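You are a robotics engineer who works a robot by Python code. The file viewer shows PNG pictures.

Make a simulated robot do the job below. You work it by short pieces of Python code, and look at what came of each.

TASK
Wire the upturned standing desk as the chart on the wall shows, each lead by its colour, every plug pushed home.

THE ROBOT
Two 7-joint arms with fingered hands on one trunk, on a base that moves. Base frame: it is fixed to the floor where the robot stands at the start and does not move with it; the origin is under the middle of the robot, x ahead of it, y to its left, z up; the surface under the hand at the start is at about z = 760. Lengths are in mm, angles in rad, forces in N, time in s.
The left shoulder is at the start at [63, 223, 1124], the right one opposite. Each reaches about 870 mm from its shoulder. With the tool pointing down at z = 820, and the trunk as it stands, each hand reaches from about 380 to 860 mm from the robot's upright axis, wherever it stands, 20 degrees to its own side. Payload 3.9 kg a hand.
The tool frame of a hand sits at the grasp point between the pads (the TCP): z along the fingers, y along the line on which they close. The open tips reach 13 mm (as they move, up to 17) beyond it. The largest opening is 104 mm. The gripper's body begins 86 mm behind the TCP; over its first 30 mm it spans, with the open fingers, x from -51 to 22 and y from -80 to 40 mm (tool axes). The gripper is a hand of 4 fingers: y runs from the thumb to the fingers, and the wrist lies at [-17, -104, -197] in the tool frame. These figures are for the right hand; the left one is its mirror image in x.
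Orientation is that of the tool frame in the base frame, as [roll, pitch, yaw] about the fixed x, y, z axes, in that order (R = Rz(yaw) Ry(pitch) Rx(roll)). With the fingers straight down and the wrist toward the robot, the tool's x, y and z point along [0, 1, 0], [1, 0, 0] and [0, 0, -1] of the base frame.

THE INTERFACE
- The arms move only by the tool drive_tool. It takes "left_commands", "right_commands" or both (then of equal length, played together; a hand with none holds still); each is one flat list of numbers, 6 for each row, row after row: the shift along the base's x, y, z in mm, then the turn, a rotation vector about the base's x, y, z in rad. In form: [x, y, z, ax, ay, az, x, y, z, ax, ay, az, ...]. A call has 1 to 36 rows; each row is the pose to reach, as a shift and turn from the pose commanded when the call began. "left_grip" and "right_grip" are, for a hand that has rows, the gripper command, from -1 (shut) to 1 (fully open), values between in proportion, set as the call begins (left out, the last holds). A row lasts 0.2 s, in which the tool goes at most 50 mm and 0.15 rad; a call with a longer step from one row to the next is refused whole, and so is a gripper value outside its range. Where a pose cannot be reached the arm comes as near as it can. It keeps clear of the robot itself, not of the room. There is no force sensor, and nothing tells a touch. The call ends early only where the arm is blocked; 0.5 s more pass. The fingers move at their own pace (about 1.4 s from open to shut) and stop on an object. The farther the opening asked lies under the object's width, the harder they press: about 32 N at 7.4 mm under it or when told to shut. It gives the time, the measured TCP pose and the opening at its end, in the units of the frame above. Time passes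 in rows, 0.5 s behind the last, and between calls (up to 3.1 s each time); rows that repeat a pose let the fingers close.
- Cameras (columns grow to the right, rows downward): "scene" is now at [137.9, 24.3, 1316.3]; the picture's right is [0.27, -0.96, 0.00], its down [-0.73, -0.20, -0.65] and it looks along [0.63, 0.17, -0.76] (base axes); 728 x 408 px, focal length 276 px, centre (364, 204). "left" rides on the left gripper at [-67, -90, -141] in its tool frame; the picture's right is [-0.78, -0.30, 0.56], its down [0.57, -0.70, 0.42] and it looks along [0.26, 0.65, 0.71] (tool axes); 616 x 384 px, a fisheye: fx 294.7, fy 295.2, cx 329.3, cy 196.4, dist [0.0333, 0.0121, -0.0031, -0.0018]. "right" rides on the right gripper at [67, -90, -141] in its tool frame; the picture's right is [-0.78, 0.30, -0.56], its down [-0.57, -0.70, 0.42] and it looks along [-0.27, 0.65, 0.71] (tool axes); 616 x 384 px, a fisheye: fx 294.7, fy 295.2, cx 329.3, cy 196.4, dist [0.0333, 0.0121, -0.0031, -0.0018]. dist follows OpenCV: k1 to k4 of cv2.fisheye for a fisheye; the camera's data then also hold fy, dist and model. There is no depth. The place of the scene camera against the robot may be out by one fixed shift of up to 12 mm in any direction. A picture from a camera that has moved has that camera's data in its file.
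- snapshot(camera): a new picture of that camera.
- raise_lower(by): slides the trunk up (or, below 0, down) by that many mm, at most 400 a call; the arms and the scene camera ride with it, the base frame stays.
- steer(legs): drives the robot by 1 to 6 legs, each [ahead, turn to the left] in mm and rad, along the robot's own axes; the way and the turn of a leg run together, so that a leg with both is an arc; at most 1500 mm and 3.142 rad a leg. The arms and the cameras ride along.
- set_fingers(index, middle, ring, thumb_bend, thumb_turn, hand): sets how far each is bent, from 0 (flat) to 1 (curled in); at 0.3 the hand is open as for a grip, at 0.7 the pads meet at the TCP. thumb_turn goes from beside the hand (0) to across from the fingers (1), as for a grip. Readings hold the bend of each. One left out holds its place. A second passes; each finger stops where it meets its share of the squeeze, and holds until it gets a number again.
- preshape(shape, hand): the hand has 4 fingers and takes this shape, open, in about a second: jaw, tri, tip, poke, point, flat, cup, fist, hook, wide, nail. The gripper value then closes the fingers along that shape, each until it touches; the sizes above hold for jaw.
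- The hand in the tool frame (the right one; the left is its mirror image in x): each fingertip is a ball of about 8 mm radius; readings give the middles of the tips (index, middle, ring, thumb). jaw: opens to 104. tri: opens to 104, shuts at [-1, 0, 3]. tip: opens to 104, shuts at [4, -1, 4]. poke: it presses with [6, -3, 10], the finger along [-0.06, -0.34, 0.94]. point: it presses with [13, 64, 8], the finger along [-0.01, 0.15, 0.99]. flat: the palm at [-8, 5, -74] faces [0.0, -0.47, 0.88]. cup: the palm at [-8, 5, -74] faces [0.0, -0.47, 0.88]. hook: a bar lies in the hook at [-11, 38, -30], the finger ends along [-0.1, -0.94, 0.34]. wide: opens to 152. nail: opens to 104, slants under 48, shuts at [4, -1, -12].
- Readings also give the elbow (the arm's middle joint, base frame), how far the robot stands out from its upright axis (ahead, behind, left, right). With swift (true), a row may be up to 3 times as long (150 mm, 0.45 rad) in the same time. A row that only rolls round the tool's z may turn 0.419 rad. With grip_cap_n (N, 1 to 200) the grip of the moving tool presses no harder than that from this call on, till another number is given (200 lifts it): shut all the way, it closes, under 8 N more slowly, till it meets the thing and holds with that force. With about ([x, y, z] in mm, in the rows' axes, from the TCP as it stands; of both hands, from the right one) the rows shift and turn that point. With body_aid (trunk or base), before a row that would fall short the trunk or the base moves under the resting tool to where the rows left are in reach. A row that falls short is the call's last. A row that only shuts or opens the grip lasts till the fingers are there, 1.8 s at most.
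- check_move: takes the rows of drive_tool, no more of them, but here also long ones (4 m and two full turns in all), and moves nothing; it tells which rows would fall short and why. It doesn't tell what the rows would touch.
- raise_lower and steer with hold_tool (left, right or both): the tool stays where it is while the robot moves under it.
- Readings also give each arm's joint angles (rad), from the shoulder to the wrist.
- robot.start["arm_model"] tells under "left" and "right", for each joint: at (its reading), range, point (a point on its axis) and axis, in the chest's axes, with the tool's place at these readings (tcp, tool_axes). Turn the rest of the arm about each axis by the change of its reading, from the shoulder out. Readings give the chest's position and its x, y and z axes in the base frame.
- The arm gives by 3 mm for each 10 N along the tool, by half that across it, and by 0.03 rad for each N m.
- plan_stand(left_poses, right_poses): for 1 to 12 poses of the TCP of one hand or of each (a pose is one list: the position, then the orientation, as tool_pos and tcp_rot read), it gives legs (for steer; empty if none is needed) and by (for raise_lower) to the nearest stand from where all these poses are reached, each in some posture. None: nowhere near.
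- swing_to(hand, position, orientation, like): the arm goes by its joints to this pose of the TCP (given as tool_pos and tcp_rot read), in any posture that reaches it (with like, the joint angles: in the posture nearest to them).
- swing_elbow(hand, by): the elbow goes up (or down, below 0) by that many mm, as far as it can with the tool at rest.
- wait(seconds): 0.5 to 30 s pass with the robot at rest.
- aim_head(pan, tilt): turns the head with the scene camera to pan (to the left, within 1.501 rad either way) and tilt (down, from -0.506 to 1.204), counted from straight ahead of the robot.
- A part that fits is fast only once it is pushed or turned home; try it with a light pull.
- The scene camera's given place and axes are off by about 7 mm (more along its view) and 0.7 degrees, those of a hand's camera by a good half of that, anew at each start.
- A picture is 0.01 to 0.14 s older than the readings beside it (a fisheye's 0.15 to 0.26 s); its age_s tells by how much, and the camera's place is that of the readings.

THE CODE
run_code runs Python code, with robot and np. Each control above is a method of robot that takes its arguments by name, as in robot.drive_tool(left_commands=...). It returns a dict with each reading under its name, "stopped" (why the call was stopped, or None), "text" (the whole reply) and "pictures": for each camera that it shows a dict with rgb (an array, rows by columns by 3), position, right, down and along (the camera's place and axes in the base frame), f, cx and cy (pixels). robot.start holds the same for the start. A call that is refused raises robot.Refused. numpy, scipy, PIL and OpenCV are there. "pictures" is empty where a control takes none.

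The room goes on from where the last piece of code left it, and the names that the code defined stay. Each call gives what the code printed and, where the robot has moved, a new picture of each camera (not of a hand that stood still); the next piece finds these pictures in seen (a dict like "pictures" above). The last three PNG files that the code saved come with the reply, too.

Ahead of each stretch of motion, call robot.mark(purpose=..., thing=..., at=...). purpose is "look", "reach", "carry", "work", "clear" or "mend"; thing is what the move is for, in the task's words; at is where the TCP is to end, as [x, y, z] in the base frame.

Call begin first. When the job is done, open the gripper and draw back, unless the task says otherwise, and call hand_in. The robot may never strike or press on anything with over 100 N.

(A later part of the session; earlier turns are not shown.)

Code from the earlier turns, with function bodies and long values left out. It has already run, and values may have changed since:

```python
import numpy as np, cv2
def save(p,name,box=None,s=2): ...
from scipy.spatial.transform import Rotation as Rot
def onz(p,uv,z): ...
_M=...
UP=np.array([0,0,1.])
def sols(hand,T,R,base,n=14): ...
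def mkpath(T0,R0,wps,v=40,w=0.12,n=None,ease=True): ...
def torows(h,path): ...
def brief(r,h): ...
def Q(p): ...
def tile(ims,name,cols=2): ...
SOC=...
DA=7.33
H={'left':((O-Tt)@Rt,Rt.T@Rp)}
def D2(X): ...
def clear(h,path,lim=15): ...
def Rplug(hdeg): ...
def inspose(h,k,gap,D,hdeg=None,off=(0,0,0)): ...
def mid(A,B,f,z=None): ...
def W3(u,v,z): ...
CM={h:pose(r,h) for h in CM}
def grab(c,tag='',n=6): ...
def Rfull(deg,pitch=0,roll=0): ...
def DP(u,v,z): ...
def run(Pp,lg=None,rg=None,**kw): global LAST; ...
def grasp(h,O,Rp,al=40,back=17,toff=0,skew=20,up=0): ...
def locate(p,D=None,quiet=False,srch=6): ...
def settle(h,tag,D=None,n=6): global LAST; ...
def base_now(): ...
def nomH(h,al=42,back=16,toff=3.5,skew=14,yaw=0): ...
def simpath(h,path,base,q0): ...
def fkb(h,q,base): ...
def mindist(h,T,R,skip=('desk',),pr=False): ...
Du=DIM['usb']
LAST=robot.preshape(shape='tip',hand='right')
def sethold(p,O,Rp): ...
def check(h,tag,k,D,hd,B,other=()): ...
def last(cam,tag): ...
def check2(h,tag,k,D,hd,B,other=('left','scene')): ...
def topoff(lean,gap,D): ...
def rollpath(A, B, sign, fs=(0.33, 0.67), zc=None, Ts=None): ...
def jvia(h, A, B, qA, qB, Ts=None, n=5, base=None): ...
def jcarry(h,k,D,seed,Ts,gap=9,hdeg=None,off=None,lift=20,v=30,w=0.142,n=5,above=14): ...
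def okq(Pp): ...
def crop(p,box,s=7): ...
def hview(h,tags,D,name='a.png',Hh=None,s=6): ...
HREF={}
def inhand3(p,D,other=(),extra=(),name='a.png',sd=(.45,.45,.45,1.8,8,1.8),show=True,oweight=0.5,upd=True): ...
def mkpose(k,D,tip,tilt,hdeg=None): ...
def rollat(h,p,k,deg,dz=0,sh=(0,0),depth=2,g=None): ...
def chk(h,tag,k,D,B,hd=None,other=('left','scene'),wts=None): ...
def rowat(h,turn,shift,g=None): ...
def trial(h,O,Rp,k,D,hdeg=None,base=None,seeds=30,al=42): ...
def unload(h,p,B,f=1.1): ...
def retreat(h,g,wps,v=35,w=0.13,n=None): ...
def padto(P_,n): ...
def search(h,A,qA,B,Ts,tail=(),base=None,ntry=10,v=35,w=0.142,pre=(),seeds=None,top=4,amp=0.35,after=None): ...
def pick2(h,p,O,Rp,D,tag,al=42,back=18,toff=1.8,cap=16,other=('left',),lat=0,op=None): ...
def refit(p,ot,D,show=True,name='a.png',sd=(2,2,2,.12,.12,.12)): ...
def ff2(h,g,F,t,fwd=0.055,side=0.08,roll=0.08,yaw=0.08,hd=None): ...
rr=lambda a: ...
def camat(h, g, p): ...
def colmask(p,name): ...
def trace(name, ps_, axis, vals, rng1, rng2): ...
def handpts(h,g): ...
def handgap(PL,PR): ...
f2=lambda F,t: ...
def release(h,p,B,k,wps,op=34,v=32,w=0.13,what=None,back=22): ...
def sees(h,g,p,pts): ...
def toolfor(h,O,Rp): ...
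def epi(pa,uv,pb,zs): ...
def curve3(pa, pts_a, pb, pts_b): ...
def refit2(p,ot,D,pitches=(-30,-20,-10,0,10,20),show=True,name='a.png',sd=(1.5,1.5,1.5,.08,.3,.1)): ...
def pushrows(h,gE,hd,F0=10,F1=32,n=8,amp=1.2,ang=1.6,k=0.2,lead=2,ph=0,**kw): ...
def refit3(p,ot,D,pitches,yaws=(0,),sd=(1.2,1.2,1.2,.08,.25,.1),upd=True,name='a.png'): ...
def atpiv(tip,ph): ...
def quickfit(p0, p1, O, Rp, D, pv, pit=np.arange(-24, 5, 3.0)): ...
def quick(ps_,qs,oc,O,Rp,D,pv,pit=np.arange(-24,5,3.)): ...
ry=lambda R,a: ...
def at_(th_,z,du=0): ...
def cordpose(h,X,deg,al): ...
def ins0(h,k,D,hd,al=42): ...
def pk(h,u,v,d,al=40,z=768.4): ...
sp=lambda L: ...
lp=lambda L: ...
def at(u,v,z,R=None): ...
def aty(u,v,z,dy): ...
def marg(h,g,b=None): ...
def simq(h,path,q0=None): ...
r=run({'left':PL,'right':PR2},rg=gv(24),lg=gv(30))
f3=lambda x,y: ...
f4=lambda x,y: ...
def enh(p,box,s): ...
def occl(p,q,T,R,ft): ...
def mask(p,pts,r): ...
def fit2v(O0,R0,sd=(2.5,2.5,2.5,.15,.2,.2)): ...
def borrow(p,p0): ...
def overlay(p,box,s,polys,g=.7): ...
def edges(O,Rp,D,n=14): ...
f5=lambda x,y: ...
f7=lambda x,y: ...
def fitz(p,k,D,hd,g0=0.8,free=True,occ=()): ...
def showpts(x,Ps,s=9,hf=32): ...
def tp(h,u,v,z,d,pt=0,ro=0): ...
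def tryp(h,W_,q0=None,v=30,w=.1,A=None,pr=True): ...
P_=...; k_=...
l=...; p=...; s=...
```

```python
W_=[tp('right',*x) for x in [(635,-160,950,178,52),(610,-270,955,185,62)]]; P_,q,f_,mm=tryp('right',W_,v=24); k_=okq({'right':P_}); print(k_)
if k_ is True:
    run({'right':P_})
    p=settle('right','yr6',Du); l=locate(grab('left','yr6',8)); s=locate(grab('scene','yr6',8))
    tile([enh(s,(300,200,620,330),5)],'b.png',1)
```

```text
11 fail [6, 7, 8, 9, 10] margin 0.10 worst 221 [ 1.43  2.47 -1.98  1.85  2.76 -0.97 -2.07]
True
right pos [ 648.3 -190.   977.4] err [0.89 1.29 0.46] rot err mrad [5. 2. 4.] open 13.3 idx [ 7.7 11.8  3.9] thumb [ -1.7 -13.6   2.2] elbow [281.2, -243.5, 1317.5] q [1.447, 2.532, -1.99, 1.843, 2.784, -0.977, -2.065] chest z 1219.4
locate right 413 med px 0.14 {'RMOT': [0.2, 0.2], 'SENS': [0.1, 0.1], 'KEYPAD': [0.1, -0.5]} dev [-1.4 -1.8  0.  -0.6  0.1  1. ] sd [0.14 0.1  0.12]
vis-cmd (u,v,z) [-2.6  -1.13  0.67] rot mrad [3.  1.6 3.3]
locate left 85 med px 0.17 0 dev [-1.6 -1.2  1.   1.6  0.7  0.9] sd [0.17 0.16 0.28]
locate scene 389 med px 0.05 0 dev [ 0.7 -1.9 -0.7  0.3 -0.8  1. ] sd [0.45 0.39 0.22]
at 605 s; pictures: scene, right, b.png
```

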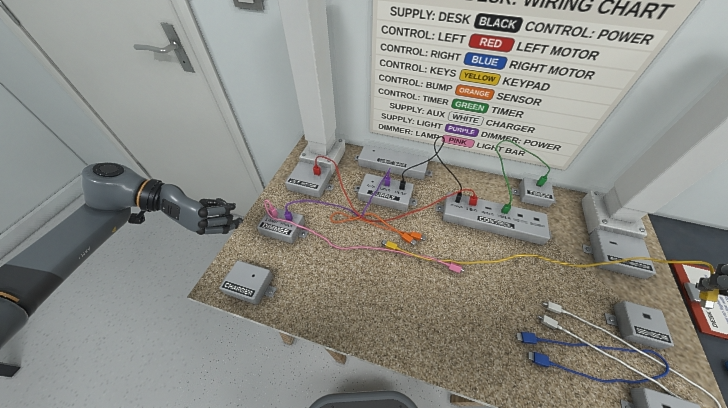

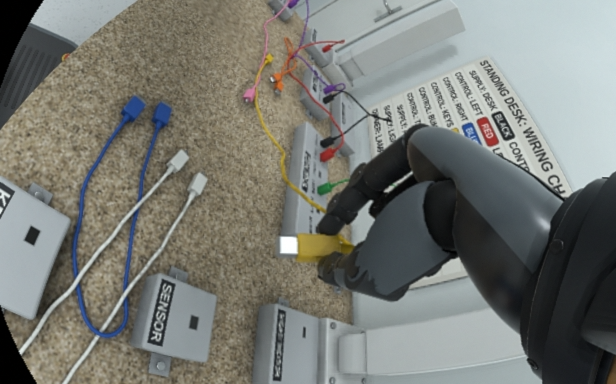

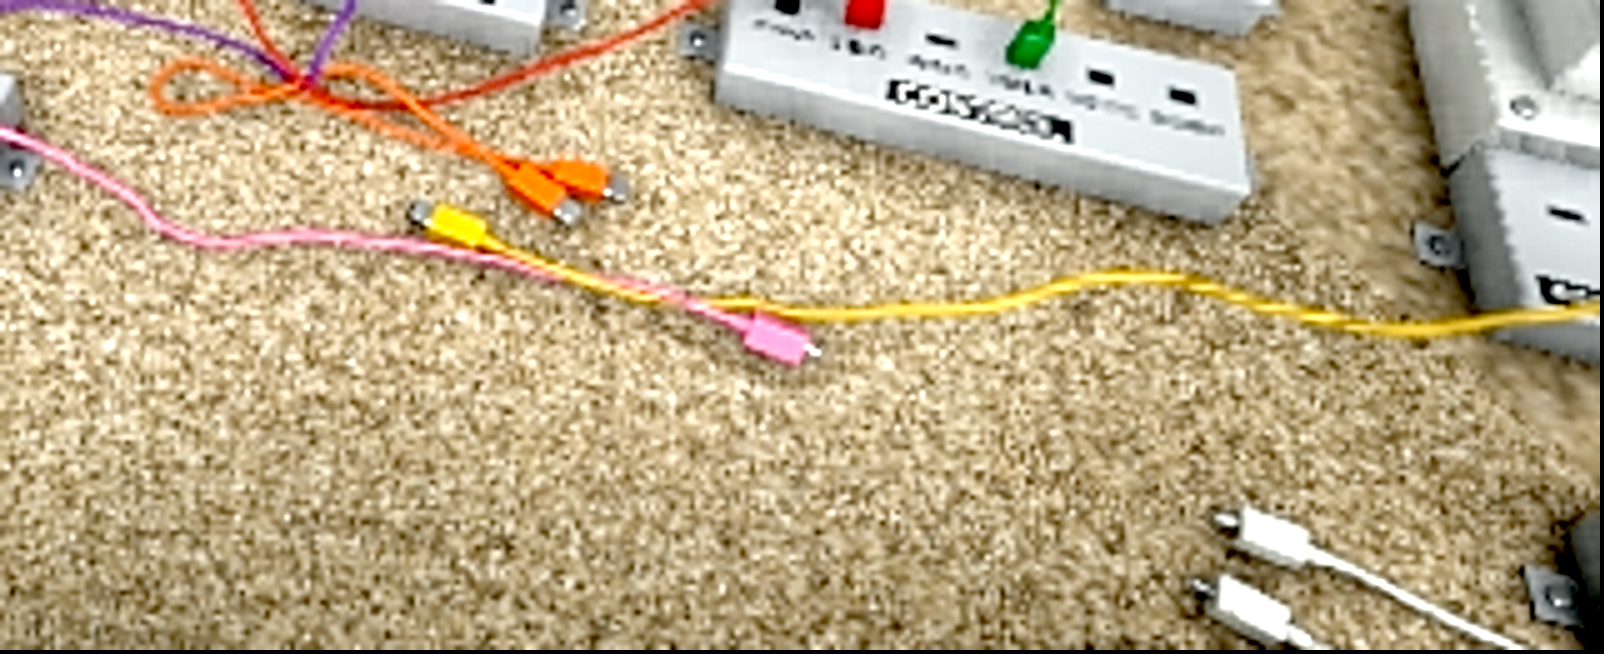

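```python
for o_ in ([(660,-330,1000,187,68),(700,-365,1050,187,72)],[(650,-330,980,187,66),(680,-390,1010,187,70)]):
    W_=[tp('right',*x) for x in o_]; P_,q,f_,mm=tryp('right',W_,v=22); k_=okq({'right':P_}); print(k_); clear('right',P_,60)
    S=sols('right',*W_[-1],base_now(),20); print([(x[0].round(2),round(x[2],2)) for x in sorted(S,key=lambda x:-x[2])[:3]])
print(_M['right'][5])
```

```text
9 fail [0, 1, 2] margin 0.10 worst 254 [ 1.75  2.34 -1.99  1.28  2.76 -1.3  -2.11]
True
clear right []
[(array([-0.69,  1.25,  0.81,  1.05, -0.84,  1.47,  1.03]), np.float64(0.47)), (array([-0.45,  1.09,  1.1 ,  1.42,  1.92, -1.63, -1.65]), np.float64(0.38)), (array([-0.43,  1.08,  1.1 ,  1.41,  1.91, -1.64, -1.65]), np.float64(0.37))]
9 fail [0, 1, 2] margin 0.10 worst 261 [ 1.88  2.31 -2.19  1.16  2.76 -1.35 -2.19]
True
clear right []
[(array([-0.76,  1.24,  0.98,  1.27,  2.25, -1.46, -1.88]), np.float64(0.39)), (array([ 2.56,  1.7 ,  2.42,  0.9 , -2.44, -1.5 , -2.67]), np.float64(0.15)), (array([-0.17,  0.95,  1.19,  1.34,  1.61, -1.89, -1.71]), np.float64(0.12))]
[[-1.15  2.97]
 [-0.4   2.57]
 [-2.57  2.57]
 [ 0.03  2.51]
 [-2.86  2.86]
 [-2.01  2.01]
 [-3.    3.  ]]
at 610 s; pictures: scene
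```

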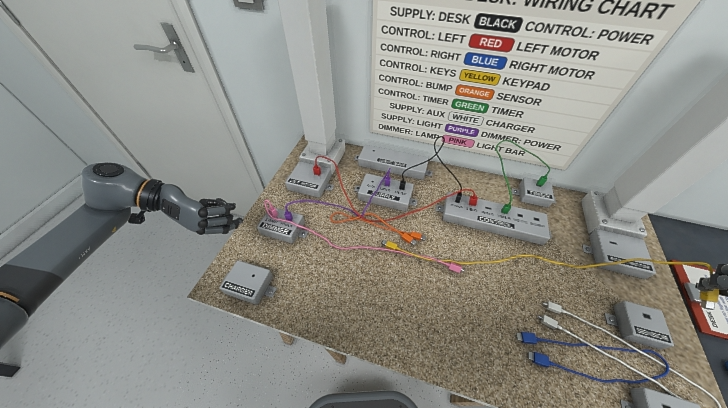

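```python
W_=[tp('right',*x) for x in [(660,-325,1000,187,68),(705,-355,1050,187,72)]]; P_,q,f_,mm=tryp('right',W_,v=22)
tg=inspose('right','KEYS',25,Du,DA)
W3_=[tp('right',780,-250,1040,187,80),tp('right',815,-110,980,187.3,88),(tg[0]+UP*40,tg[1]),tg]; P3,q3,f_,mm=tryp('right',W3_,q,A=W_[-1]); k_=okq({'right':P_+P3}); print(k_); clear('right',P_+P3,40)
if k_ is True:
    run({'right':P_})
    p=settle('right','yr7',Du); l=locate(grab('left','yr7',8)); s=locate(grab('scene','yr7',8))
    tile([enh(s,(250,190,570,300),5)],'b.png',1)
```

```text
9 fail [0, 1, 2] margin 0.10 worst 245 [ 1.74  2.34 -1.98  1.32  2.76 -1.27 -2.09]
17 fail [10, 11, 12, 13, 14, 15, 16] margin 0.10 worst 138 [ 2.32  2.47 -2.47  2.03  2.76 -0.23 -2.55]
: row 21, 22, 23, 24, 25, 26 (row 21: joint 3, 5 at its end (1 is at the shoulder); short by 30.0 mm an
clear right [(17.8, ('idxDIP', 'plug CTIMER'), 25)]
at 613 s; pictures: scene
```

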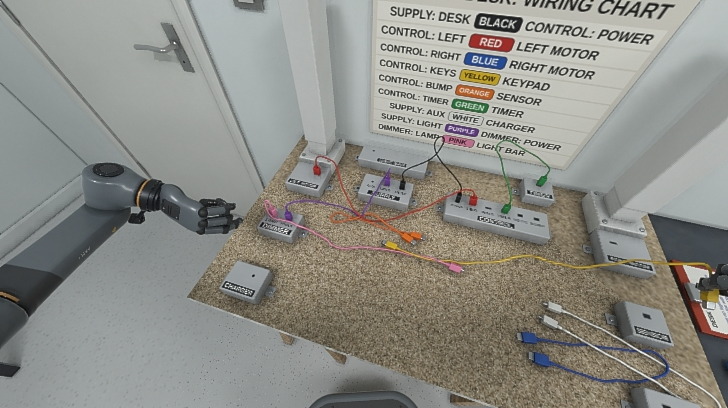

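```python
S=sols('right',*CM['right'],base_now(),120)
S=[x for x in S if x[0][5]<0 and x[0][4]>0]; S.sort(key=lambda x:-x[1][2])
for x in S[::max(1,len(S)//12)]: print(x[0].round(2),x[1].round(0),round(x[2],2))
```

```text
[-1.1   1.    1.    1.92  2.21 -1.15 -1.63] [ 230. -268. 1189.] 0.05
[-1.1   1.    1.    1.92  2.21 -1.15 -1.63] [ 230. -268. 1189.] 0.05
[-0.99  0.93  1.    1.93  2.11 -1.23 -1.57] [ 229. -261. 1157.] 0.16
[-0.94  0.9   1.    1.94  2.06 -1.27 -1.55] [ 229. -257. 1143.] 0.21
[-0.88  0.85  1.01  1.95  2.01 -1.32 -1.52] [ 231. -251. 1125.] 0.27
[-0.83  0.82  1.01  1.95  1.96 -1.37 -1.5 ] [ 233. -245. 1109.] 0.32
[-0.74  0.76  1.02  1.96  1.89 -1.45 -1.47] [ 239. -235. 1085.] 0.41
[-0.69  0.73  1.03  1.97  1.84 -1.5  -1.45] [ 244. -227. 1071.] 0.46
[-0.68  0.72  1.04  1.97  1.83 -1.51 -1.45] [ 245. -225. 1068.] 0.47
[-0.68  0.72  1.04  1.97  1.83 -1.52 -1.45] [ 245. -225. 1067.] 0.48
[-0.67  0.71  1.04  1.97  1.82 -1.52 -1.45] [ 246. -223. 1064.] 0.48
[-0.6   0.67  1.06  1.97  1.77 -1.59 -1.43] [ 254. -212. 1047.] 0.41
[-0.47  0.59  1.1   1.98  1.67 -1.72 -1.41] [ 273. -189. 1018.] 0.28
[-0.44  0.58  1.1   1.98  1.65 -1.75 -1.41] [ 278. -185. 1013.] 0.26
[-0.38  0.54  1.13  1.98  1.6  -1.81 -1.41] [ 289. -172. 1001.] 0.2
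[-0.33  0.52  1.14  1.99  1.57 -1.86 -1.41] [ 297. -164.  994.] 0.15
[-0.29  0.5   1.16  1.99  1.54 -1.9  -1.41] [ 307. -154.  987.] 0.11
[-0.23  0.48  1.19  1.99  1.49 -1.96 -1.41] [ 319. -143.  980.] 0.05
[-0.23  0.48  1.19  1.99  1.49 -1.96 -1.41] [ 319. -143.  980.] 0.05
[-0.23  0.48  1.19  1.99  1.49 -1.96 -1.41] [ 319. -143.  980.] 0.05
[-0.23  0.48  1.19  1.99  1.49 -1.96 -1.41] [ 319. -143.  980.] 0.05
[-0.23  0.48  1.19  1.99  1.49 -1.96 -1.41] [ 319. -143.  980.] 0.05
at 613 s; pictures: none, as the robot has not moved
```

```python
qE=q.copy(); bs=base_now(); gH=inspose('right','KEYS',110,Du,DA,off=W3(-25,-15,0))
S=sols('right',*gH,bs,80); S=[x for x in S if x[2]>0.3]
def jline(h,qa,qb,n=12):
    return [fkb(h,np.array(qa)+f*(np.array(qb)-qa),bs) for f in np.linspace(0,1,n+1)]
res=[]
for x in S:
    L_=jline('right',qE,x[0]); tails=np.array([D2(-(R@H['right'][1])[:,0]) for T,R in L_]); pos=np.array([D2(T) for T,R in L_])
    res.append((np.abs(x[0]-qE).max(),np.abs(x[0]-qE).sum(),x,tails,pos))
res.sort(key=lambda r:r[1])
for r_ in res[:2]+res[len(res)//3:len(res)//3+1]+res[2*len(res)//3:2*len(res)//3+1]:
    print(r_[2][0].round(2),r_[2][1].round(0),round(r_[2][2],2),'sum %.1f'%r_[1]); print(np.c_[r_[4].round(0),r_[3].round(2)][::2])
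```

```text
[ 0.56  1.93 -1.35  2.06  1.39  0.48 -0.77] [ 446. -215. 1302.] 0.46 sum 7.4
[[ 709.   -357.   1073.      0.31   -0.      0.95]
 [ 735.   -385.   1044.      0.43    0.15    0.89]
 [ 770.   -393.   1027.      0.44    0.28    0.85]
 [ 810.   -367.   1011.      0.36    0.38    0.85]
 [ 843.   -300.    988.      0.21    0.39    0.9 ]
 [ 847.   -198.    961.      0.06    0.27    0.96]
 [ 809.    -78.    943.     -0.      0.      1.  ]]
[ 0.38  1.93 -1.16  2.05  1.4   0.48 -0.77] [ 446. -215. 1302.] 0.46 sum 7.7
[[ 709.   -357.   1073.      0.31   -0.      0.95]
 [ 735.   -387.   1049.      0.43    0.16    0.89]
 [ 772.   -395.   1035.      0.44    0.3     0.85]
 [ 814.   -368.   1019.      0.35    0.4     0.85]
 [ 846.   -299.    993.      0.2     0.41    0.89]
 [ 848.   -196.    963.      0.06    0.28    0.96]
 [ 809.    -78.    943.     -0.      0.      1.  ]]
[ 0.18  0.02  0.84  2.02  0.95 -1.53 -1.82] [377.  33. 939.] 0.42 sum 9.7
[[ 709.   -357.   1073.      0.31   -0.      0.95]
 [ 818.   -201.   1116.      0.18    0.49    0.85]
 [ 859.      2.   1103.     -0.16    0.62    0.77]
 [ 840.    171.   1106.     -0.42    0.44    0.8 ]
 [ 833.    224.   1140.     -0.48    0.19    0.86]
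 [ 864.    124.   1113.     -0.35    0.06    0.93]
 [ 808.    -78.    943.     -0.      0.      1.  ]]
[-0.5   1.3  -0.01  1.77 -0.22  0.32  0.43] [ 373. -251. 1149.] 0.65 sum 12.8
[[ 709.   -357.   1073.      0.31   -0.      0.95]
 [ 761.   -414.   1077.      0.53    0.32    0.79]
 [ 853.   -397.   1080.      0.48    0.52    0.71]
 [ 932.   -305.   1046.      0.26    0.58    0.77]
 [ 947.   -186.    997.      0.03    0.44    0.9 ]
 [ 898.   -101.    964.     -0.06    0.17    0.98]
 [ 809.    -78.    943.     -0.      0.      1.  ]]
at 613 s; pictures: none, as the robot has not moved
```

```python
W_=[tp('right',*x) for x in [(650,-325,995,187,68),(680,-365,1040,187,72)]]; P_,q,f_,mm=tryp('right',W_,v=22); k_=okq({'right':P_}); print(k_)
if k_ is True:
    run({'right':P_})
    p=settle('right','yr7',Du); l=locate(grab('left','yr7',8)); s=locate(grab('scene','yr7',8))
    tile([enh(s,(250,190,570,300),5)],'b.png',1)
```

```text
9 fail [0, 1, 2, 3, 4] margin 0.10 worst 259 [ 1.72  2.4  -1.99  1.34  2.76 -1.29 -2.13]
True
right pos [ 725.7 -274.6 1062.7] err [ 0.6   2.18 -0.26] rot err mrad [-5. -1.  2.] open 13.1 idx [ 7.7 11.8  3.9] thumb [ -1.7 -13.6   2.2] elbow [330.7, -249.2, 1292.6] q [1.691, 2.389, -1.97, 1.346, 2.78, -1.285, -2.136] chest z 1216.8
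locate right 361 med px 0.09 {'RMOT': [0.1, 0.0], 'SENS': [0.1, -0.2]} dev [-1.9 -2.7  0.2 -0.6 -0.5 -0.2] sd [0.19 0.15 0.18]
vis-cmd (u,v,z) [-3.34 -0.97  1.32] rot mrad [-6.9  0.1  0.6]
locate left 89 med px 0.18 0 dev [-1.6 -1.3  0.9  1.5  0.6  1. ] sd [0.18 0.16 0.28]
locate scene 391 med px 0.05 0 dev [ 0.6 -1.8 -0.6  0.2 -0.9  1.1] sd [0.46 0.39 0.22]
at 631 s; pictures: scene, right, b.png
```

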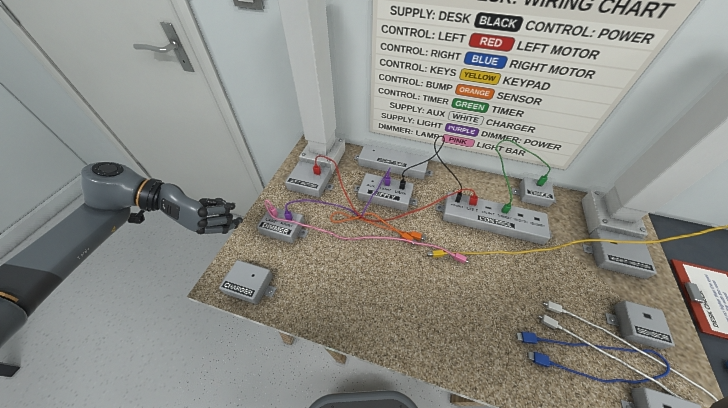

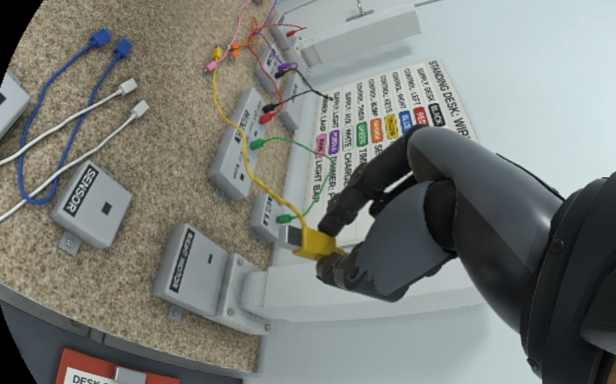

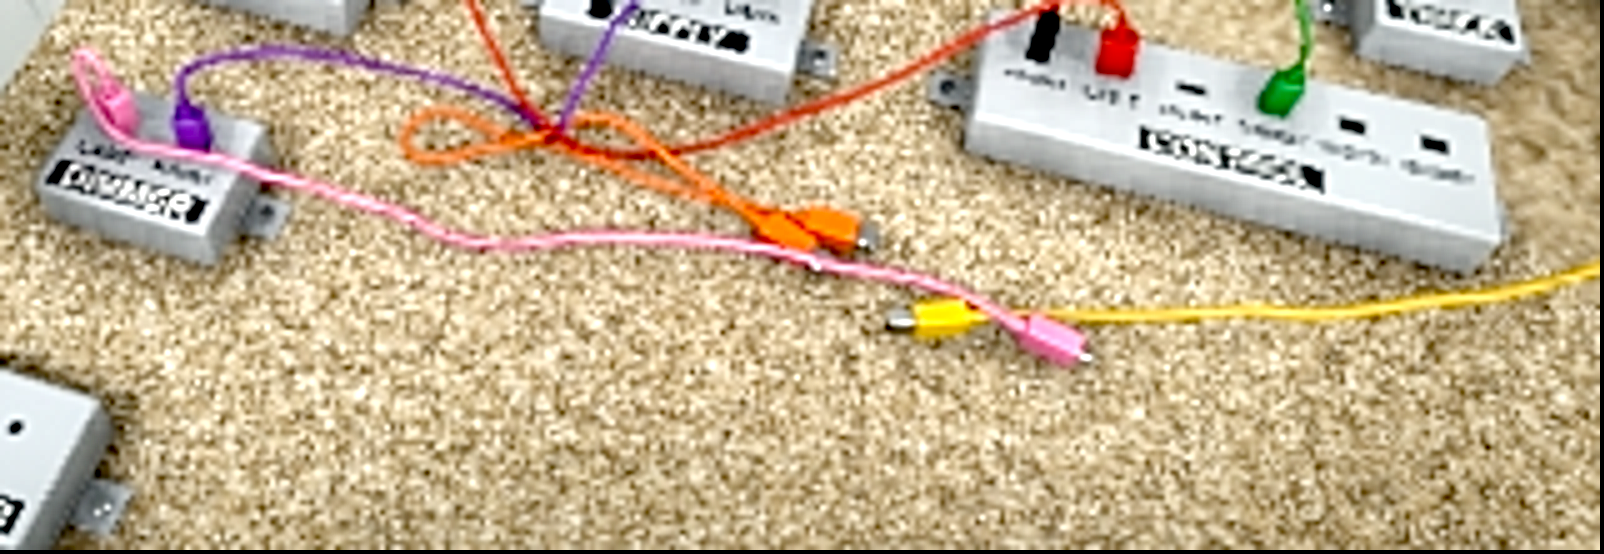

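```python
p6=last('right','yr6'); p5=last('right','yr5')
O,Rp=refit3(p,[],Du,(-50,-35,-20,20,35,50),(-10,0,10),sd=(1.2,1.2,1.2,.15,.3,.2),upd=False)
tile([enh(x,(260,195,370,300),6) for x in (p5,p6,p)],'b.png',3)
```

```text
58.0 [ -3. -32.   4.] [array([-19.6, -13. ,   2.4]), array([-19.8,  14.1,   2.8])]
56.9 [ -4. -32.   3.] [array([-19.2, -12.6,   3. ]), array([-19.5,  14.5,   3.8])]
56.6 [ -5. -34.   6.] [array([-21.3, -13.6,  -0.1]), array([-20.5,  13.5,   0.8])]
56.4 [ -3. -29.   2.] [array([-17.9, -11.6,   5.5]), array([-18.9,  15.5,   6.2])]
O [ 707.7  -280.81 1045.37] desk [ 666.09 -368.8  1045.37] dir -166.8 pitch(nose down) 40.0 roll 2.2
at 631 s; pictures: a.png, b.png
```

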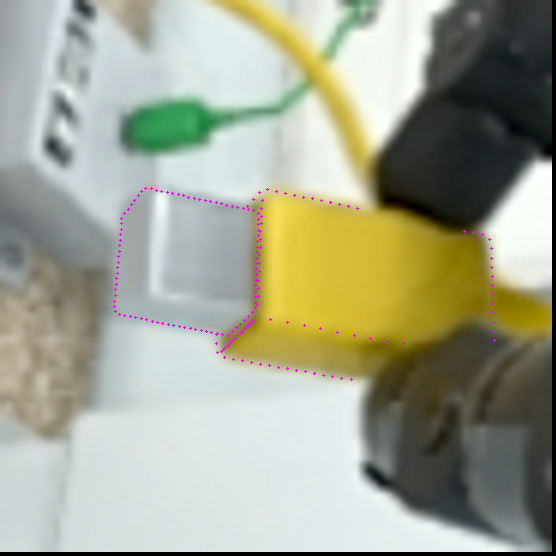

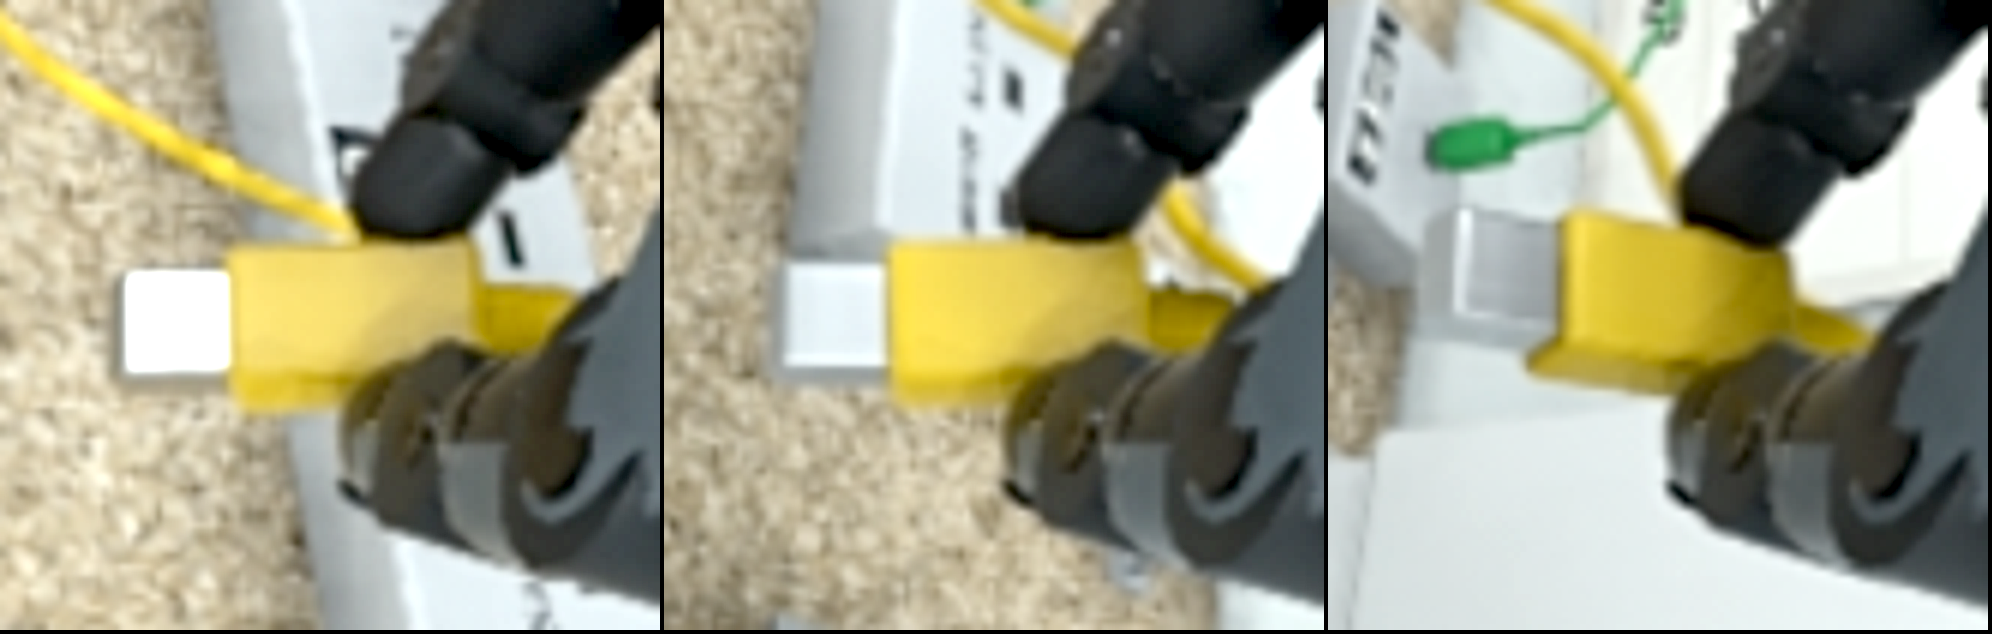

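```python
sethold(p,O,Rp); Hn=HREF['right']; print('al_eff',90-np.degrees(np.arccos(H['right'][1][2,0])))
qE=np.array(LAST['right_joint angles']); bs=base_now()
def insal(h,k,D,al,gap,hd=DA,off=(0,0,0)):
    old=H[h]; H[h]=nomH(h,al,19,2.5); g=inspose(h,k,gap,D,hd,off); H[h]=old; return g
gH=insal('right','KEYS',Du,18,120,off=W3(-85,-50,0))
for al in (8,12,16,20): print(al,mindist('right',*insal('right','KEYS',Du,al,-6),skip=()),mindist('right',*insal('right','KEYS',Du,al,3),skip=()))
S=[x for x in sols('right',*gH,bs,100) if x[2]>0.25]; res=[]
for x in S:
    P_=mkpath(*gH,[insal('right','KEYS',Du,14,20),insal('right','KEYS',Du,14,-6),insal('right','KEYS',Du,40,-11)],30,.1); q2,fail,mm,worst=simpath('right',P_,bs,x[0])
    L_=jline('right',qE,x[0]); res.append((np.abs(x[0]-qE).sum(),x,q2,fail,mm,L_))
res.sort(key=lambda r:r[0])
for r_ in res[::max(1,len(res)//8)]: print('%.1f'%r_[0],r_[1][0].round(2),r_[1][1].round(0),'->',r_[2].round(2),r_[3],round(r_[4],2),[D2(T).round(0).tolist() for T,R in r_[5][2:-1:3]],'tail z min %.2f'%min(-(R@H['right'][1])[2,0] for T,R in r_[5]))
```

```text
al_eff 7.592161434797305
8 (-24.0, 'cam', 'desk') (-20.0, 'cam', 'desk')
12 (-17.4, 'cam', 'desk') (-8.4, 'cam', 'desk')
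16 (-5.5, 'cam', 'desk') (0.0, 'idxDIP', 'plug CTIMER')
20 (-0.3, 'idxDIP', 'plug CTIMER') (-0.3, 'idxDIP', 'plug CTIMER')
6.6 [ 0.79  2.01 -1.86  2.2   1.47  0.95 -1.29] [ 425. -222. 1311.] -> [ 0.93  1.56 -1.86  1.77  1.6   0.58 -1.02] [] 0.35 [[712.0, -398.0, 1013.0], [758.0, -408.0, 976.0], [798.0, -326.0, 954.0], [774.0, -167.0, 946.0]] tail z min 0.54
8.9 [-0.42  2.06 -0.65  2.18  1.62  1.06 -1.29] [ 447. -203. 1326.] -> [ 0.08  1.46 -0.82  1.75  1.26  0.3  -0.92] [] 0.38 [[717.0, -419.0, 1052.0], [784.0, -426.0, 1046.0], [829.0, -321.0, 1000.0], [782.0, -160.0, 954.0]] tail z min 0.56
9.4 [-0.34  0.11  0.73  2.18  1.52 -1.07 -2.19] [249. -60. 941.] -> [-0.05  0.25  0.49  1.73  1.16 -1.02 -1.92] [] 0.36 [[793.0, -213.0, 1071.0], [792.0, 93.0, 983.0], [746.0, 240.0, 1018.0], [789.0, 25.0, 1003.0]] tail z min 0.47
11.4 [ 0.79  1.98 -1.79  1.83 -1.88 -0.97  2.27] [ 434. -220. 1305.] -> [ 1.01  1.51 -1.91  1.39 -2.   -0.63  2.73] [] 0.27 [[601.0, -489.0, 1018.0], [633.0, -595.0, 1139.0], [803.0, -465.0, 1190.0], [815.0, -185.0, 1030.0]] tail z min 0.03
12.4 [-0.82  1.03  0.16  2.02  0.31  0.38 -0.58] [ 273. -256. 1122.] -> [-0.15  1.23 -0.5   1.63  0.45  0.22 -0.32] [] 0.4 [[757.0, -381.0, 1049.0], [871.0, -262.0, 951.0], [862.0, -91.0, 865.0], [786.0, -80.0, 920.0]] tail z min 0.33
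13.2 [-0.75  0.88  0.19  1.95 -0.12  0.41 -0.23] [ 259. -238. 1085.] -> [-0.18  1.12 -0.39  1.54 -0.03  0.27  0.06] [] 0.46 [[767.0, -387.0, 1053.0], [903.0, -251.0, 966.0], [895.0, -66.0, 893.0], [797.0, -73.0, 937.0]] tail z min 0.33
14.5 [-0.63  0.64  0.32  1.85 -0.7   0.57  0.21] [ 244. -197. 1028.] -> [-0.2   0.89 -0.13  1.4  -0.76  0.44  0.56] [] 0.57 [[791.0, -388.0, 1065.0], [961.0, -203.0, 1009.0], [939.0, -5.0, 974.0], [809.0, -58.0, 978.0]] tail z min 0.38
15.5 [-0.52  0.43  0.46  1.81 -1.06  0.75  0.42] [ 242. -149.  986.] -> [-0.17  0.66  0.14  1.36 -1.22  0.65  0.76] [] 0.67 [[817.0, -379.0, 1080.0], [1003.0, -137.0, 1058.0], [954.0, 54.0, 1066.0], [814.0, -44.0, 1017.0]] tail z min 0.42
16.6 [-0.33  0.15  0.71  1.8  -1.41  1.05  0.55] [258. -68. 943.] -> [-0.06  0.34  0.5   1.35 -1.67  0.94  0.81] [] 0.49 [[857.0, -354.0, 1108.0], [1038.0, -30.0, 1158.0], [939.0, 111.0, 1224.0], [815.0, -34.0, 1074.0]] tail z min 0.49
at 631 s; pictures: none, as the robot has not moved
```

```python
print(D2(onz(Q(s),np.array([467.,261.]),770)),D2(onz(Q(s),np.array([455.,255.5]),772)),D2(onz(Q(s),np.array([428.,254.]),768)),D2(onz(Q(s),np.array([445.,253.]),768)))
qT=res[0][1][0]; pL=last('left','yr7')
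for (u,v,z,d,al) in [(625,110,880,-95,35),(640,130,870,-80,40),(650,150,860,-70,45),(670,150,870,-60,45)]:
    g=grasp('left',DP(u,v,z),Rfull(d),al,0,0,14); print((u,v,z,d,al),D2(camat('left',g,pL)['position']).round(0),sees('left',g,pL,[SOC['KEYS']+UP*20,DP(635,80,768)]),marg('left',g),handgap([g],[insal('right','KEYS',Du,14,10)]),handgap([g],[gH]))
```

```text
[669.89  58.78 770.  ] [675.27  89.56 772.  ] [661.37 155.42 768.  ] [677.33 114.08 768.  ]
(625, 110, 880, -95, 35) [ 555.  141. 1044.] [([409.0, 98.0], 414), ([362.0, 285.0], 294)] (0.65, array([ 1.09,  0.47, -1.57,  1.86,  0.45, -0.77,  1.89]), array([ 311.,  593., 1104.])) 153 189
(640, 130, 870, -80, 40) [ 564.  156. 1032.] [([470.0, 129.0], 409), ([381.0, 305.0], 284)] (0.55, array([ 1.2 ,  0.5 , -1.75,  1.85,  0.21, -0.77,  2.46]), array([ 321.,  599., 1133.])) 171 214
(650, 150, 860, -70, 45) [ 567.  176. 1019.] [([507.0, 165.0], 411), ([393.0, 326.0], 277)] (0.69, array([ 0.72,  0.45, -1.4 ,  1.83,  0.05, -0.9 ,  2.2 ]), array([ 243.,  581., 1021.])) 186 233
(670, 150, 870, -60, 45) [ 584.  161. 1029.] [([530.0, 210.0], 397), ([380.0, 361.0], 278)] (0.35, array([ 0.14, -0.05, -0.93,  1.71, -0.27, -1.04,  1.61]), array([163., 407., 935.])) 177 222
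at 631 s; pictures: none, as the robot has not moved
```

```python
gLh=grasp('left',DP(655,100,862),Rfull(-90),36,0,0,14)
c=search('left',CM['left'],np.array(LAST['left_joint angles']),gLh,[DP(590,350,930)],ntry=3,top=2); PL=c[0][7]
def rpy(R): return [float(x) for x in Rot.from_matrix(R).as_euler('xyz')]
r=robot.swing_to(hand='right',position=[float(x) for x in gH[0]],orientation=rpy(gH[1]),like=[float(x) for x in qT])
print(r['text'][:600]); LAST=r; CM['right']=gH; brief(r,'right')
```

```text
score 0.46 (22, np.float64(0.48), 108, 64.7, 3, array([ 0.6 ,  0.17, -1.15,  1.68,  0.31, -0.99,  1.41]))
  score 0.46 (22, np.float64(0.47), 102, 61.0, 3, array([ 0.51,  0.11, -1.07,  1.67,  0.27, -1.03,  1.3 ]))
Traceback (most recent call last):
  File "code403", line 4, in <module>
    r=robot.swing_to(hand='right',position=[float(x) for x in gH[0]],orientation=rpy(gH[1]),like=[float(x) for x in qT])
Refused: it found no way there; nothing moved
at 635 s; pictures: scene
```

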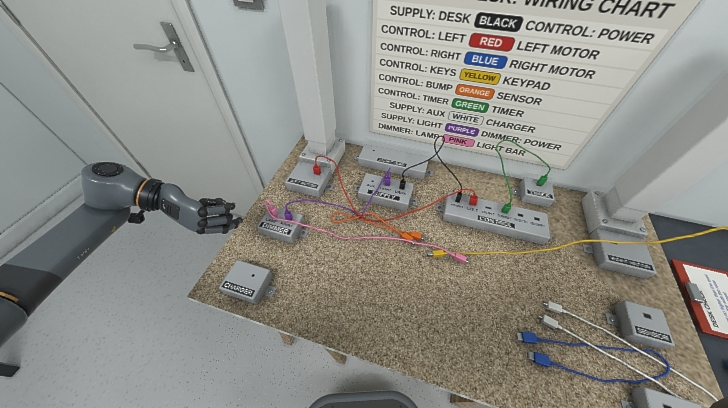

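```python
def toolal(u,v,z,al,hd=DA):
    old=H['right']; H['right']=nomH('right',al,19,2.5); g=toolfor('right',DP(u,v,z),Rplug(hd)); H['right']=old; return g
best=None
for al,(u,v,z) in [(45,(770,-170,950)),(50,(780,-170,960)),(40,(780,-200,970))]:
    W_=[mid(CM['right'],toolal(u,v,z,al),.5),toolal(u,v,z,al)]; W_[0]=(W_[0][0]+W3(25,0,20),W_[0][1]); P_,q,f_,mm=tryp('right',W_,v=28)
    if not f_ and best is None: best=P_
print(best is not None)
```

```text
11 fail [] margin 0.10 worst 188 [ 1.93  2.35 -2.33  1.89  2.76 -0.52 -2.26]
11 fail [] margin 0.10 worst 166 [ 1.83  2.25 -2.21  1.85  2.76 -0.55 -2.13]
10 fail [] margin 0.10 worst 190 [ 2.01  2.42 -2.34  1.81  2.76 -0.61 -2.34]
True
at 635 s; pictures: none, as the robot has not moved
```

```python
W_=[mid(CM['right'],toolal(775,-170,955,48),.5),toolal(775,-170,955,48)]; W_[0]=(W_[0][0]+W3(30,0,20),W_[0][1]); P_,q,f_,mm=tryp('right',W_,v=28); clear('right',P_,60)
run({'right':P_},rg=-1,grip_cap_n=20)
S=sols('right',*CM['right'],base_now(),150)
S=[x for x in S if x[0][5]<0 and x[0][4]>0]; S.sort(key=lambda x:-x[0][0])
for x in S[::max(1,len(S)//14)]: print(x[0].round(2),x[1].round(0),round(x[2],2))
```

```text
11 fail [] margin 0.10 worst 176 [ 1.87  2.29 -2.26  1.87  2.76 -0.53 -2.19]
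clear right []
right pos [787.5 -69.7 978.4] err [-0.95  0.36 -0.96] rot err mrad [-1.  5. -1.] open 11.1 idx [ 7.7 11.8  3.9] thumb [ -3.3 -13.6   1.7] elbow [362.7, -248.4, 1279.1] q [1.894, 2.29, -2.29, 1.864, 2.759, -0.536, -2.187] chest z 1220.3
[ 2.24  2.52 -2.47  1.92  2.26 -0.63 -1.86] [ 333. -249. 1212.] 0.05
[ 1.96  2.33 -2.33  1.88  2.67 -0.54 -2.13] [ 357. -248. 1269.] 0.19
[ 1.85  2.28 -2.26  1.86  2.81 -0.53 -2.23] [ 365. -245. 1285.] 0.05
[ 1.85  2.28 -2.26  1.86  2.81 -0.53 -2.23] [ 365. -245. 1285.] 0.05
[ 0.43  0.14  1.16  1.97  0.83 -1.96 -1.81] [449.  34. 969.] 0.05
[ 0.32  0.18  1.08  1.98  0.93 -1.88 -1.75] [431.  10. 960.] 0.12
[ 0.26  0.21  1.04  1.98  0.99 -1.83 -1.71] [419.  -7. 956.] 0.18
[ 0.17  0.26  0.98  1.99  1.06 -1.76 -1.67] [404. -30. 954.] 0.25
[ 0.05  0.34  0.9   1.99  1.18 -1.63 -1.61] [382. -68. 957.] 0.37
[ 0.02  0.36  0.89  1.99  1.2  -1.61 -1.6 ] [378. -74. 958.] 0.4
[-0.15  0.51  0.79  1.99  1.35 -1.41 -1.55] [ 351. -130.  978.] 0.52
[-0.29  0.65  0.72  1.99  1.49 -1.23 -1.52] [ 333. -175. 1008.] 0.53
[-0.29  0.66  0.72  1.99  1.49 -1.23 -1.52] [ 333. -176. 1009.] 0.53
[-0.59  1.02  0.63  1.96  1.83 -0.84 -1.56] [ 319. -248. 1109.] 0.55
[-0.61  1.04  0.63  1.96  1.85 -0.83 -1.57] [ 319. -250. 1113.] 0.55
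[-0.61  1.04  0.63  1.96  1.85 -0.83 -1.57] [ 319. -250. 1114.] 0.54
[-0.69  1.13  0.63  1.95  1.96 -0.74 -1.61] [ 322. -260. 1143.] 0.46
[-0.71  1.16  0.64  1.95  2.   -0.71 -1.63] [ 323. -262. 1152.] 0.44
[-0.73  1.18  0.64  1.94  2.02 -0.7  -1.64] [ 324. -263. 1157.] 0.43
[-0.77  1.23  0.65  1.93  2.09 -0.66 -1.68] [ 327. -266. 1174.] 0.38
[-0.88  1.34  0.67  1.91  2.27 -0.58 -1.78] [ 335. -269. 1207.] 0.28
[-0.97  1.42  0.71  1.88  2.44 -0.54 -1.89] [ 344. -268. 1232.] 0.18
[-1.1   1.51  0.78  1.84  2.64 -0.51 -2.04] [ 354. -264. 1259.] 0.05
at 641 s; pictures: scene, right
```

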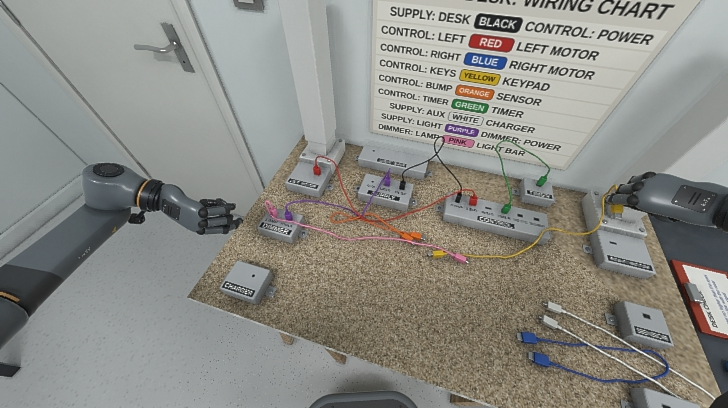

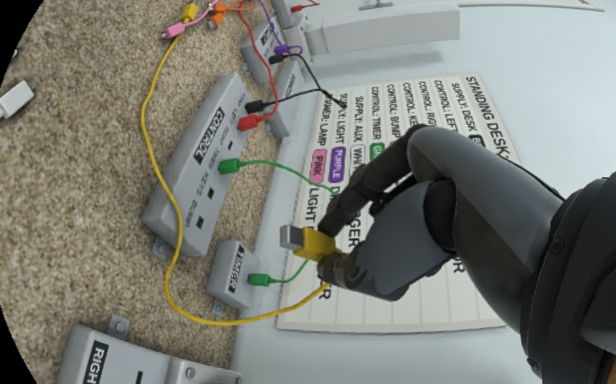

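```python
qE=np.array(LAST['right_joint angles']); res=[]
for al,(u,v,z) in [(20,(770,-110,930)),(30,(790,-100,930)),(40,(800,-90,930))]:
    g=toolal(u,v,z,al)
    for x in [x for x in sols('right',*g,bs,60) if x[2]>0.25]:
        L_=jline('right',qE,x[0]); A_=CM['right'][0]; d=(g[0]-A_)/np.linalg.norm(g[0]-A_)
        dev=max(np.linalg.norm(np.cross(T-A_,d)) for T,R in L_)
        if dev>150: continue
        P_=mkpath(*g,[insal('right','KEYS',Du,12,20),insal('right','KEYS',Du,14,-6),insal('right','KEYS',Du,40,-11)],30,.1); q2,fail,mm,worst=simpath('right',P_,bs,x[0])
        res.append((np.abs(x[0]-qE).sum(),x,q2,fail,mm,L_,al,g,dev))
res.sort(key=lambda r:r[0])
for r_ in res[:12]: print(r_[6],'%.1f'%r_[0],r_[1][0].round(2),r_[1][1].round(0),'->',r_[2].round(2),r_[3],round(r_[4],2),'dev',round(r_[8]),[D2(T).round(0).tolist() for T,R in r_[5][3:-1:3]],'tz %.2f'%min(-(R@H['right'][1])[2,0] for T,R in r_[5]))
```

```text
40 4.9 [ 1.43  2.03 -2.21  2.11  1.28  0.39 -0.77] [ 422. -225. 1305.] -> [ 1.32  1.46 -2.37  1.76  1.72  0.75 -0.99] [] 0.2 dev 59 [[782.0, -211.0, 945.0], [800.0, -216.0, 944.0], [813.0, -174.0, 951.0]] tz 0.70
40 5.5 [ 1.11  2.02 -1.9   2.12  1.34  0.41 -0.79] [ 427. -221. 1311.] -> [ 1.08  1.54 -2.04  1.77  1.64  0.64 -1.01] [] 0.41 dev 58 [[783.0, -218.0, 952.0], [802.0, -224.0, 953.0], [816.0, -178.0, 957.0]] tz 0.70
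30 5.8 [ 0.82  2.01 -1.7   2.15  1.49  0.64 -1.06] [ 428. -220. 1314.] -> [ 0.87  1.57 -1.78  1.78  1.59  0.56 -1.02] [] 0.4 dev 60 [[784.0, -229.0, 953.0], [803.0, -238.0, 955.0], [811.0, -190.0, 957.0]] tz 0.72
30 5.9 [ 0.79  2.01 -1.67  2.15  1.49  0.64 -1.06] [ 429. -219. 1314.] -> [ 0.84  1.57 -1.75  1.78  1.58  0.55 -1.02] [] 0.4 dev 60 [[784.0, -229.0, 954.0], [803.0, -239.0, 956.0], [812.0, -190.0, 958.0]] tz 0.72
30 6.7 [ 0.33  2.02 -1.21  2.15  1.55  0.68 -1.06] [ 434. -214. 1320.] -> [ 0.45  1.56 -1.29  1.77  1.48  0.44 -1.01] [] 0.4 dev 60 [[786.0, -242.0, 965.0], [808.0, -251.0, 971.0], [817.0, -194.0, 966.0]] tz 0.73
30 6.8 [ 0.28  2.02 -1.17  2.15  1.56  0.68 -1.06] [ 435. -213. 1321.] -> [ 0.42  1.56 -1.24  1.77  1.46  0.42 -1.  ] [] 0.4 dev 60 [[787.0, -244.0, 966.0], [809.0, -252.0, 972.0], [817.0, -195.0, 967.0]] tz 0.73
20 7.5 [-0.09  2.01 -0.92  2.16  1.59  0.94 -1.24] [ 440. -212. 1317.] -> [ 0.22  1.51 -0.99  1.76  1.37  0.35 -0.97] [] 0.4 dev 50 [[789.0, -262.0, 968.0], [811.0, -270.0, 976.0], [812.0, -204.0, 966.0]] tz 0.74
20 7.7 [-0.17  2.01 -0.84  2.15  1.6   0.95 -1.24] [ 441. -210. 1318.] -> [ 0.17  1.5  -0.94  1.76  1.34  0.33 -0.96] [] 0.4 dev 50 [[789.0, -265.0, 970.0], [812.0, -272.0, 979.0], [813.0, -205.0, 967.0]] tz 0.74
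30 7.7 [-0.2   2.06 -0.7   2.13  1.62  0.73 -1.06] [ 444. -203. 1330.] -> [ 0.12  1.48 -0.87  1.75  1.29  0.31 -0.94] [] 0.43 dev 64 [[788.0, -261.0, 978.0], [814.0, -269.0, 990.0], [823.0, -202.0, 977.0]] tz 0.73
20 7.7 [-0.73  0.96  0.47  2.05  2.44 -0.36 -2.54] [ 282. -249. 1104.] -> [-0.16  1.23 -0.22  1.69  2.31 -0.22 -2.15] [] 0.1 dev 76 [[811.0, -68.0, 979.0], [772.0, 97.0, 925.0], [758.0, 124.0, 934.0]] tz 0.71
30 7.8 [-0.24  2.06 -0.66  2.13  1.63  0.74 -1.06] [ 445. -202. 1331.] -> [ 0.1   1.47 -0.84  1.75  1.27  0.3  -0.93] [] 0.43 dev 65 [[788.0, -263.0, 979.0], [815.0, -271.0, 992.0], [824.0, -202.0, 978.0]] tz 0.73
30 8.1 [-0.64  1.04  0.41  2.09  1.91 -0.35 -1.87] [ 311. -250. 1107.] -> [-0.23  0.99 -0.04  1.73  1.77 -0.35 -1.81] [] 0.23 dev 66 [[813.0, -88.0, 980.0], [790.0, 67.0, 927.0], [777.0, 106.0, 929.0]] tz 0.66
at 641 s; pictures: none, as the robot has not moved
```

```python
g=toolal(790,-100,930,30); qT=[0.55,2.01,-1.43,2.15,1.52,0.66,-1.06]
try:
    r=robot.swing_to(hand='right',position=[float(x) for x in g[0]],orientation=rpy(g[1]),like=qT)
    print(r['text'][:300]); LAST=r; CM['right']=g; brief(r,'right')
except robot.Refused as e: print('refused',e)
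```

```text
refused it found no way there; nothing moved
at 641 s; pictures: scene
```

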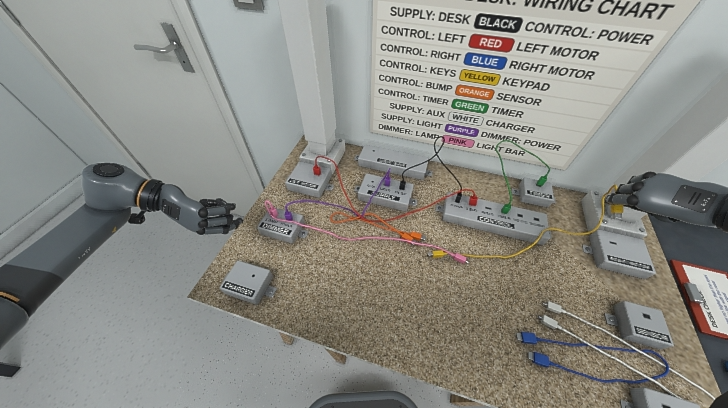

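```python
tail=[insal('right','KEYS',Du,12,20),insal('right','KEYS',Du,14,-6),insal('right','KEYS',Du,40,-11)]
def longok(h,P_):
    c=robot.check_move(**{h+'_commands':torows(h,P_)}); t=c['text']; return True if 'every row is in reach' in t else t[:260]
for r_ in res[:12:2]+[res[11]]:
    L_=jline('right',qE,r_[1][0],16)[1:]; P_=L_+mkpath(*L_[-1],tail,45,.14,ease=False)
    print(r_[6],r_[1][0].round(1),len(P_),longok('right',P_[:36]))
```

```text
40 [ 1.4  2.  -2.2  2.1  1.3  0.4 -0.8] 24 right hand would fall short: row 14, 15, 16, 17, 18, 19, 20, 21, 22, 23, 24 (row 14: joint 3, 5 at its end (1 is at the shoulder); short by 5.0 mm and 0.017 rad; another posture of the arm reaches the last pose; with body_aid the robot looks for a place from w
30 [ 0.8  2.  -1.7  2.2  1.5  0.6 -1.1] 23 True
30 [ 0.3  2.  -1.2  2.2  1.6  0.7 -1.1] 23 True
20 [-0.1  2.  -0.9  2.2  1.6  0.9 -1.2] 23 True
30 [-0.2  2.1 -0.7  2.1  1.6  0.7 -1.1] 23 True
30 [-0.2  2.1 -0.7  2.1  1.6  0.7 -1.1] 23 True
30 [-0.6  1.   0.4  2.1  1.9 -0.4 -1.9] 23 True
at 641 s; pictures: scene
```

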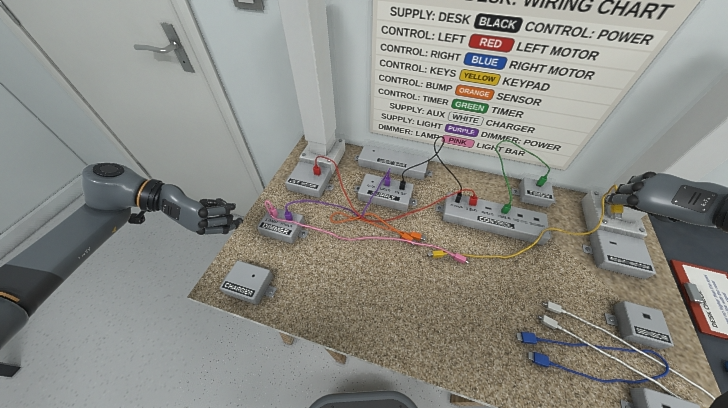

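```python
p=settle('right','yr8',Du); s=locate(grab('scene','yr8',8)); l=locate(grab('left','yr8',8))
O,Rp=refit3(p,[s],Du,(-45,-38,-30),(0,6),sd=(1.2,1.2,1.2,.15,.3,.2)); print('al_eff',90-np.degrees(np.arccos(H['right'][1][2,0])))
tile([enh(s,(480,170,660,270),6)],'b.png',1)
out=curve3(s,[(510,253),(530,245),(545,232),(565,231),(590,230),(603,215),(606,195)],p,[(147,95),(146,140),(163,185),(181,225),(176,260),(167,290),(190,320),(230,323),(280,310),(325,285)])
```

```text
locate right 271 med px 0.11 {'RIGHT': [-0.1, -0.2], 'KEYS': [0.0, -0.2], 'BUMP': [0.0, -0.1]} dev [ 0.1 -1.9 -2.1 -2.5 -0.1  1.4] sd [0.12 0.08 0.11]
vis-cmd (u,v,z) [-3.42 -1.58 -1.1 ] rot mrad [-2.2  4.4  0.3]
locate scene 391 med px 0.05 0 dev [ 0.8 -1.8 -0.6  0.2 -0.6  1. ] sd [0.47 0.39 0.23]
locate left 89 med px 0.16 0 dev [-1.5 -1.   0.9  1.7  0.9  1.2] sd [0.18 0.16 0.28]
56.1 [  2. -49.   7.] [array([-19.3, -12.2,   4.9]), array([-20.4,  15.5,   3.8])]
54.8 [  0. -49.   7.] [array([-19.2, -12.1,   4.8]), array([-20.3,  15.7,   4.3])]
53.7 [  4. -48.   8.] [array([-18.8, -11.6,   5.8]), array([-20.1,  16.1,   3.6])]
51.1 [  2. -34.  -1.] [array([-17. , -13.5,   1.5]), array([-21.6,  13.9,   0.7])]
O [771.17 -75.25 960.3 ] desk [ 755.26 -173.02  960.3 ] dir -165.1 pitch(nose down) 31.6 roll 10.8
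al_eff -10.035978280497787
(510, 253) [725.6 -45.1 772. ] t 0.6 0.4
(530, 245) [752.4 -86.9 790.3] t 1.5 0.1
(545, 232) [ 794.5 -119.7  803.5] t 2.7 0.5
(565, 231) [ 800.  -159.8  819. ] t 3.8 0.1
(590, 230) [ 808.1 -209.3  834.3] t 5.5 0.4
(603, 215) [ 824.8 -215.   877.3] t 6.9 0.5
(606, 195) [ 834.9 -190.5  930.5] t 8.3 0.5
at 641 s; pictures: a.png, b.png
```

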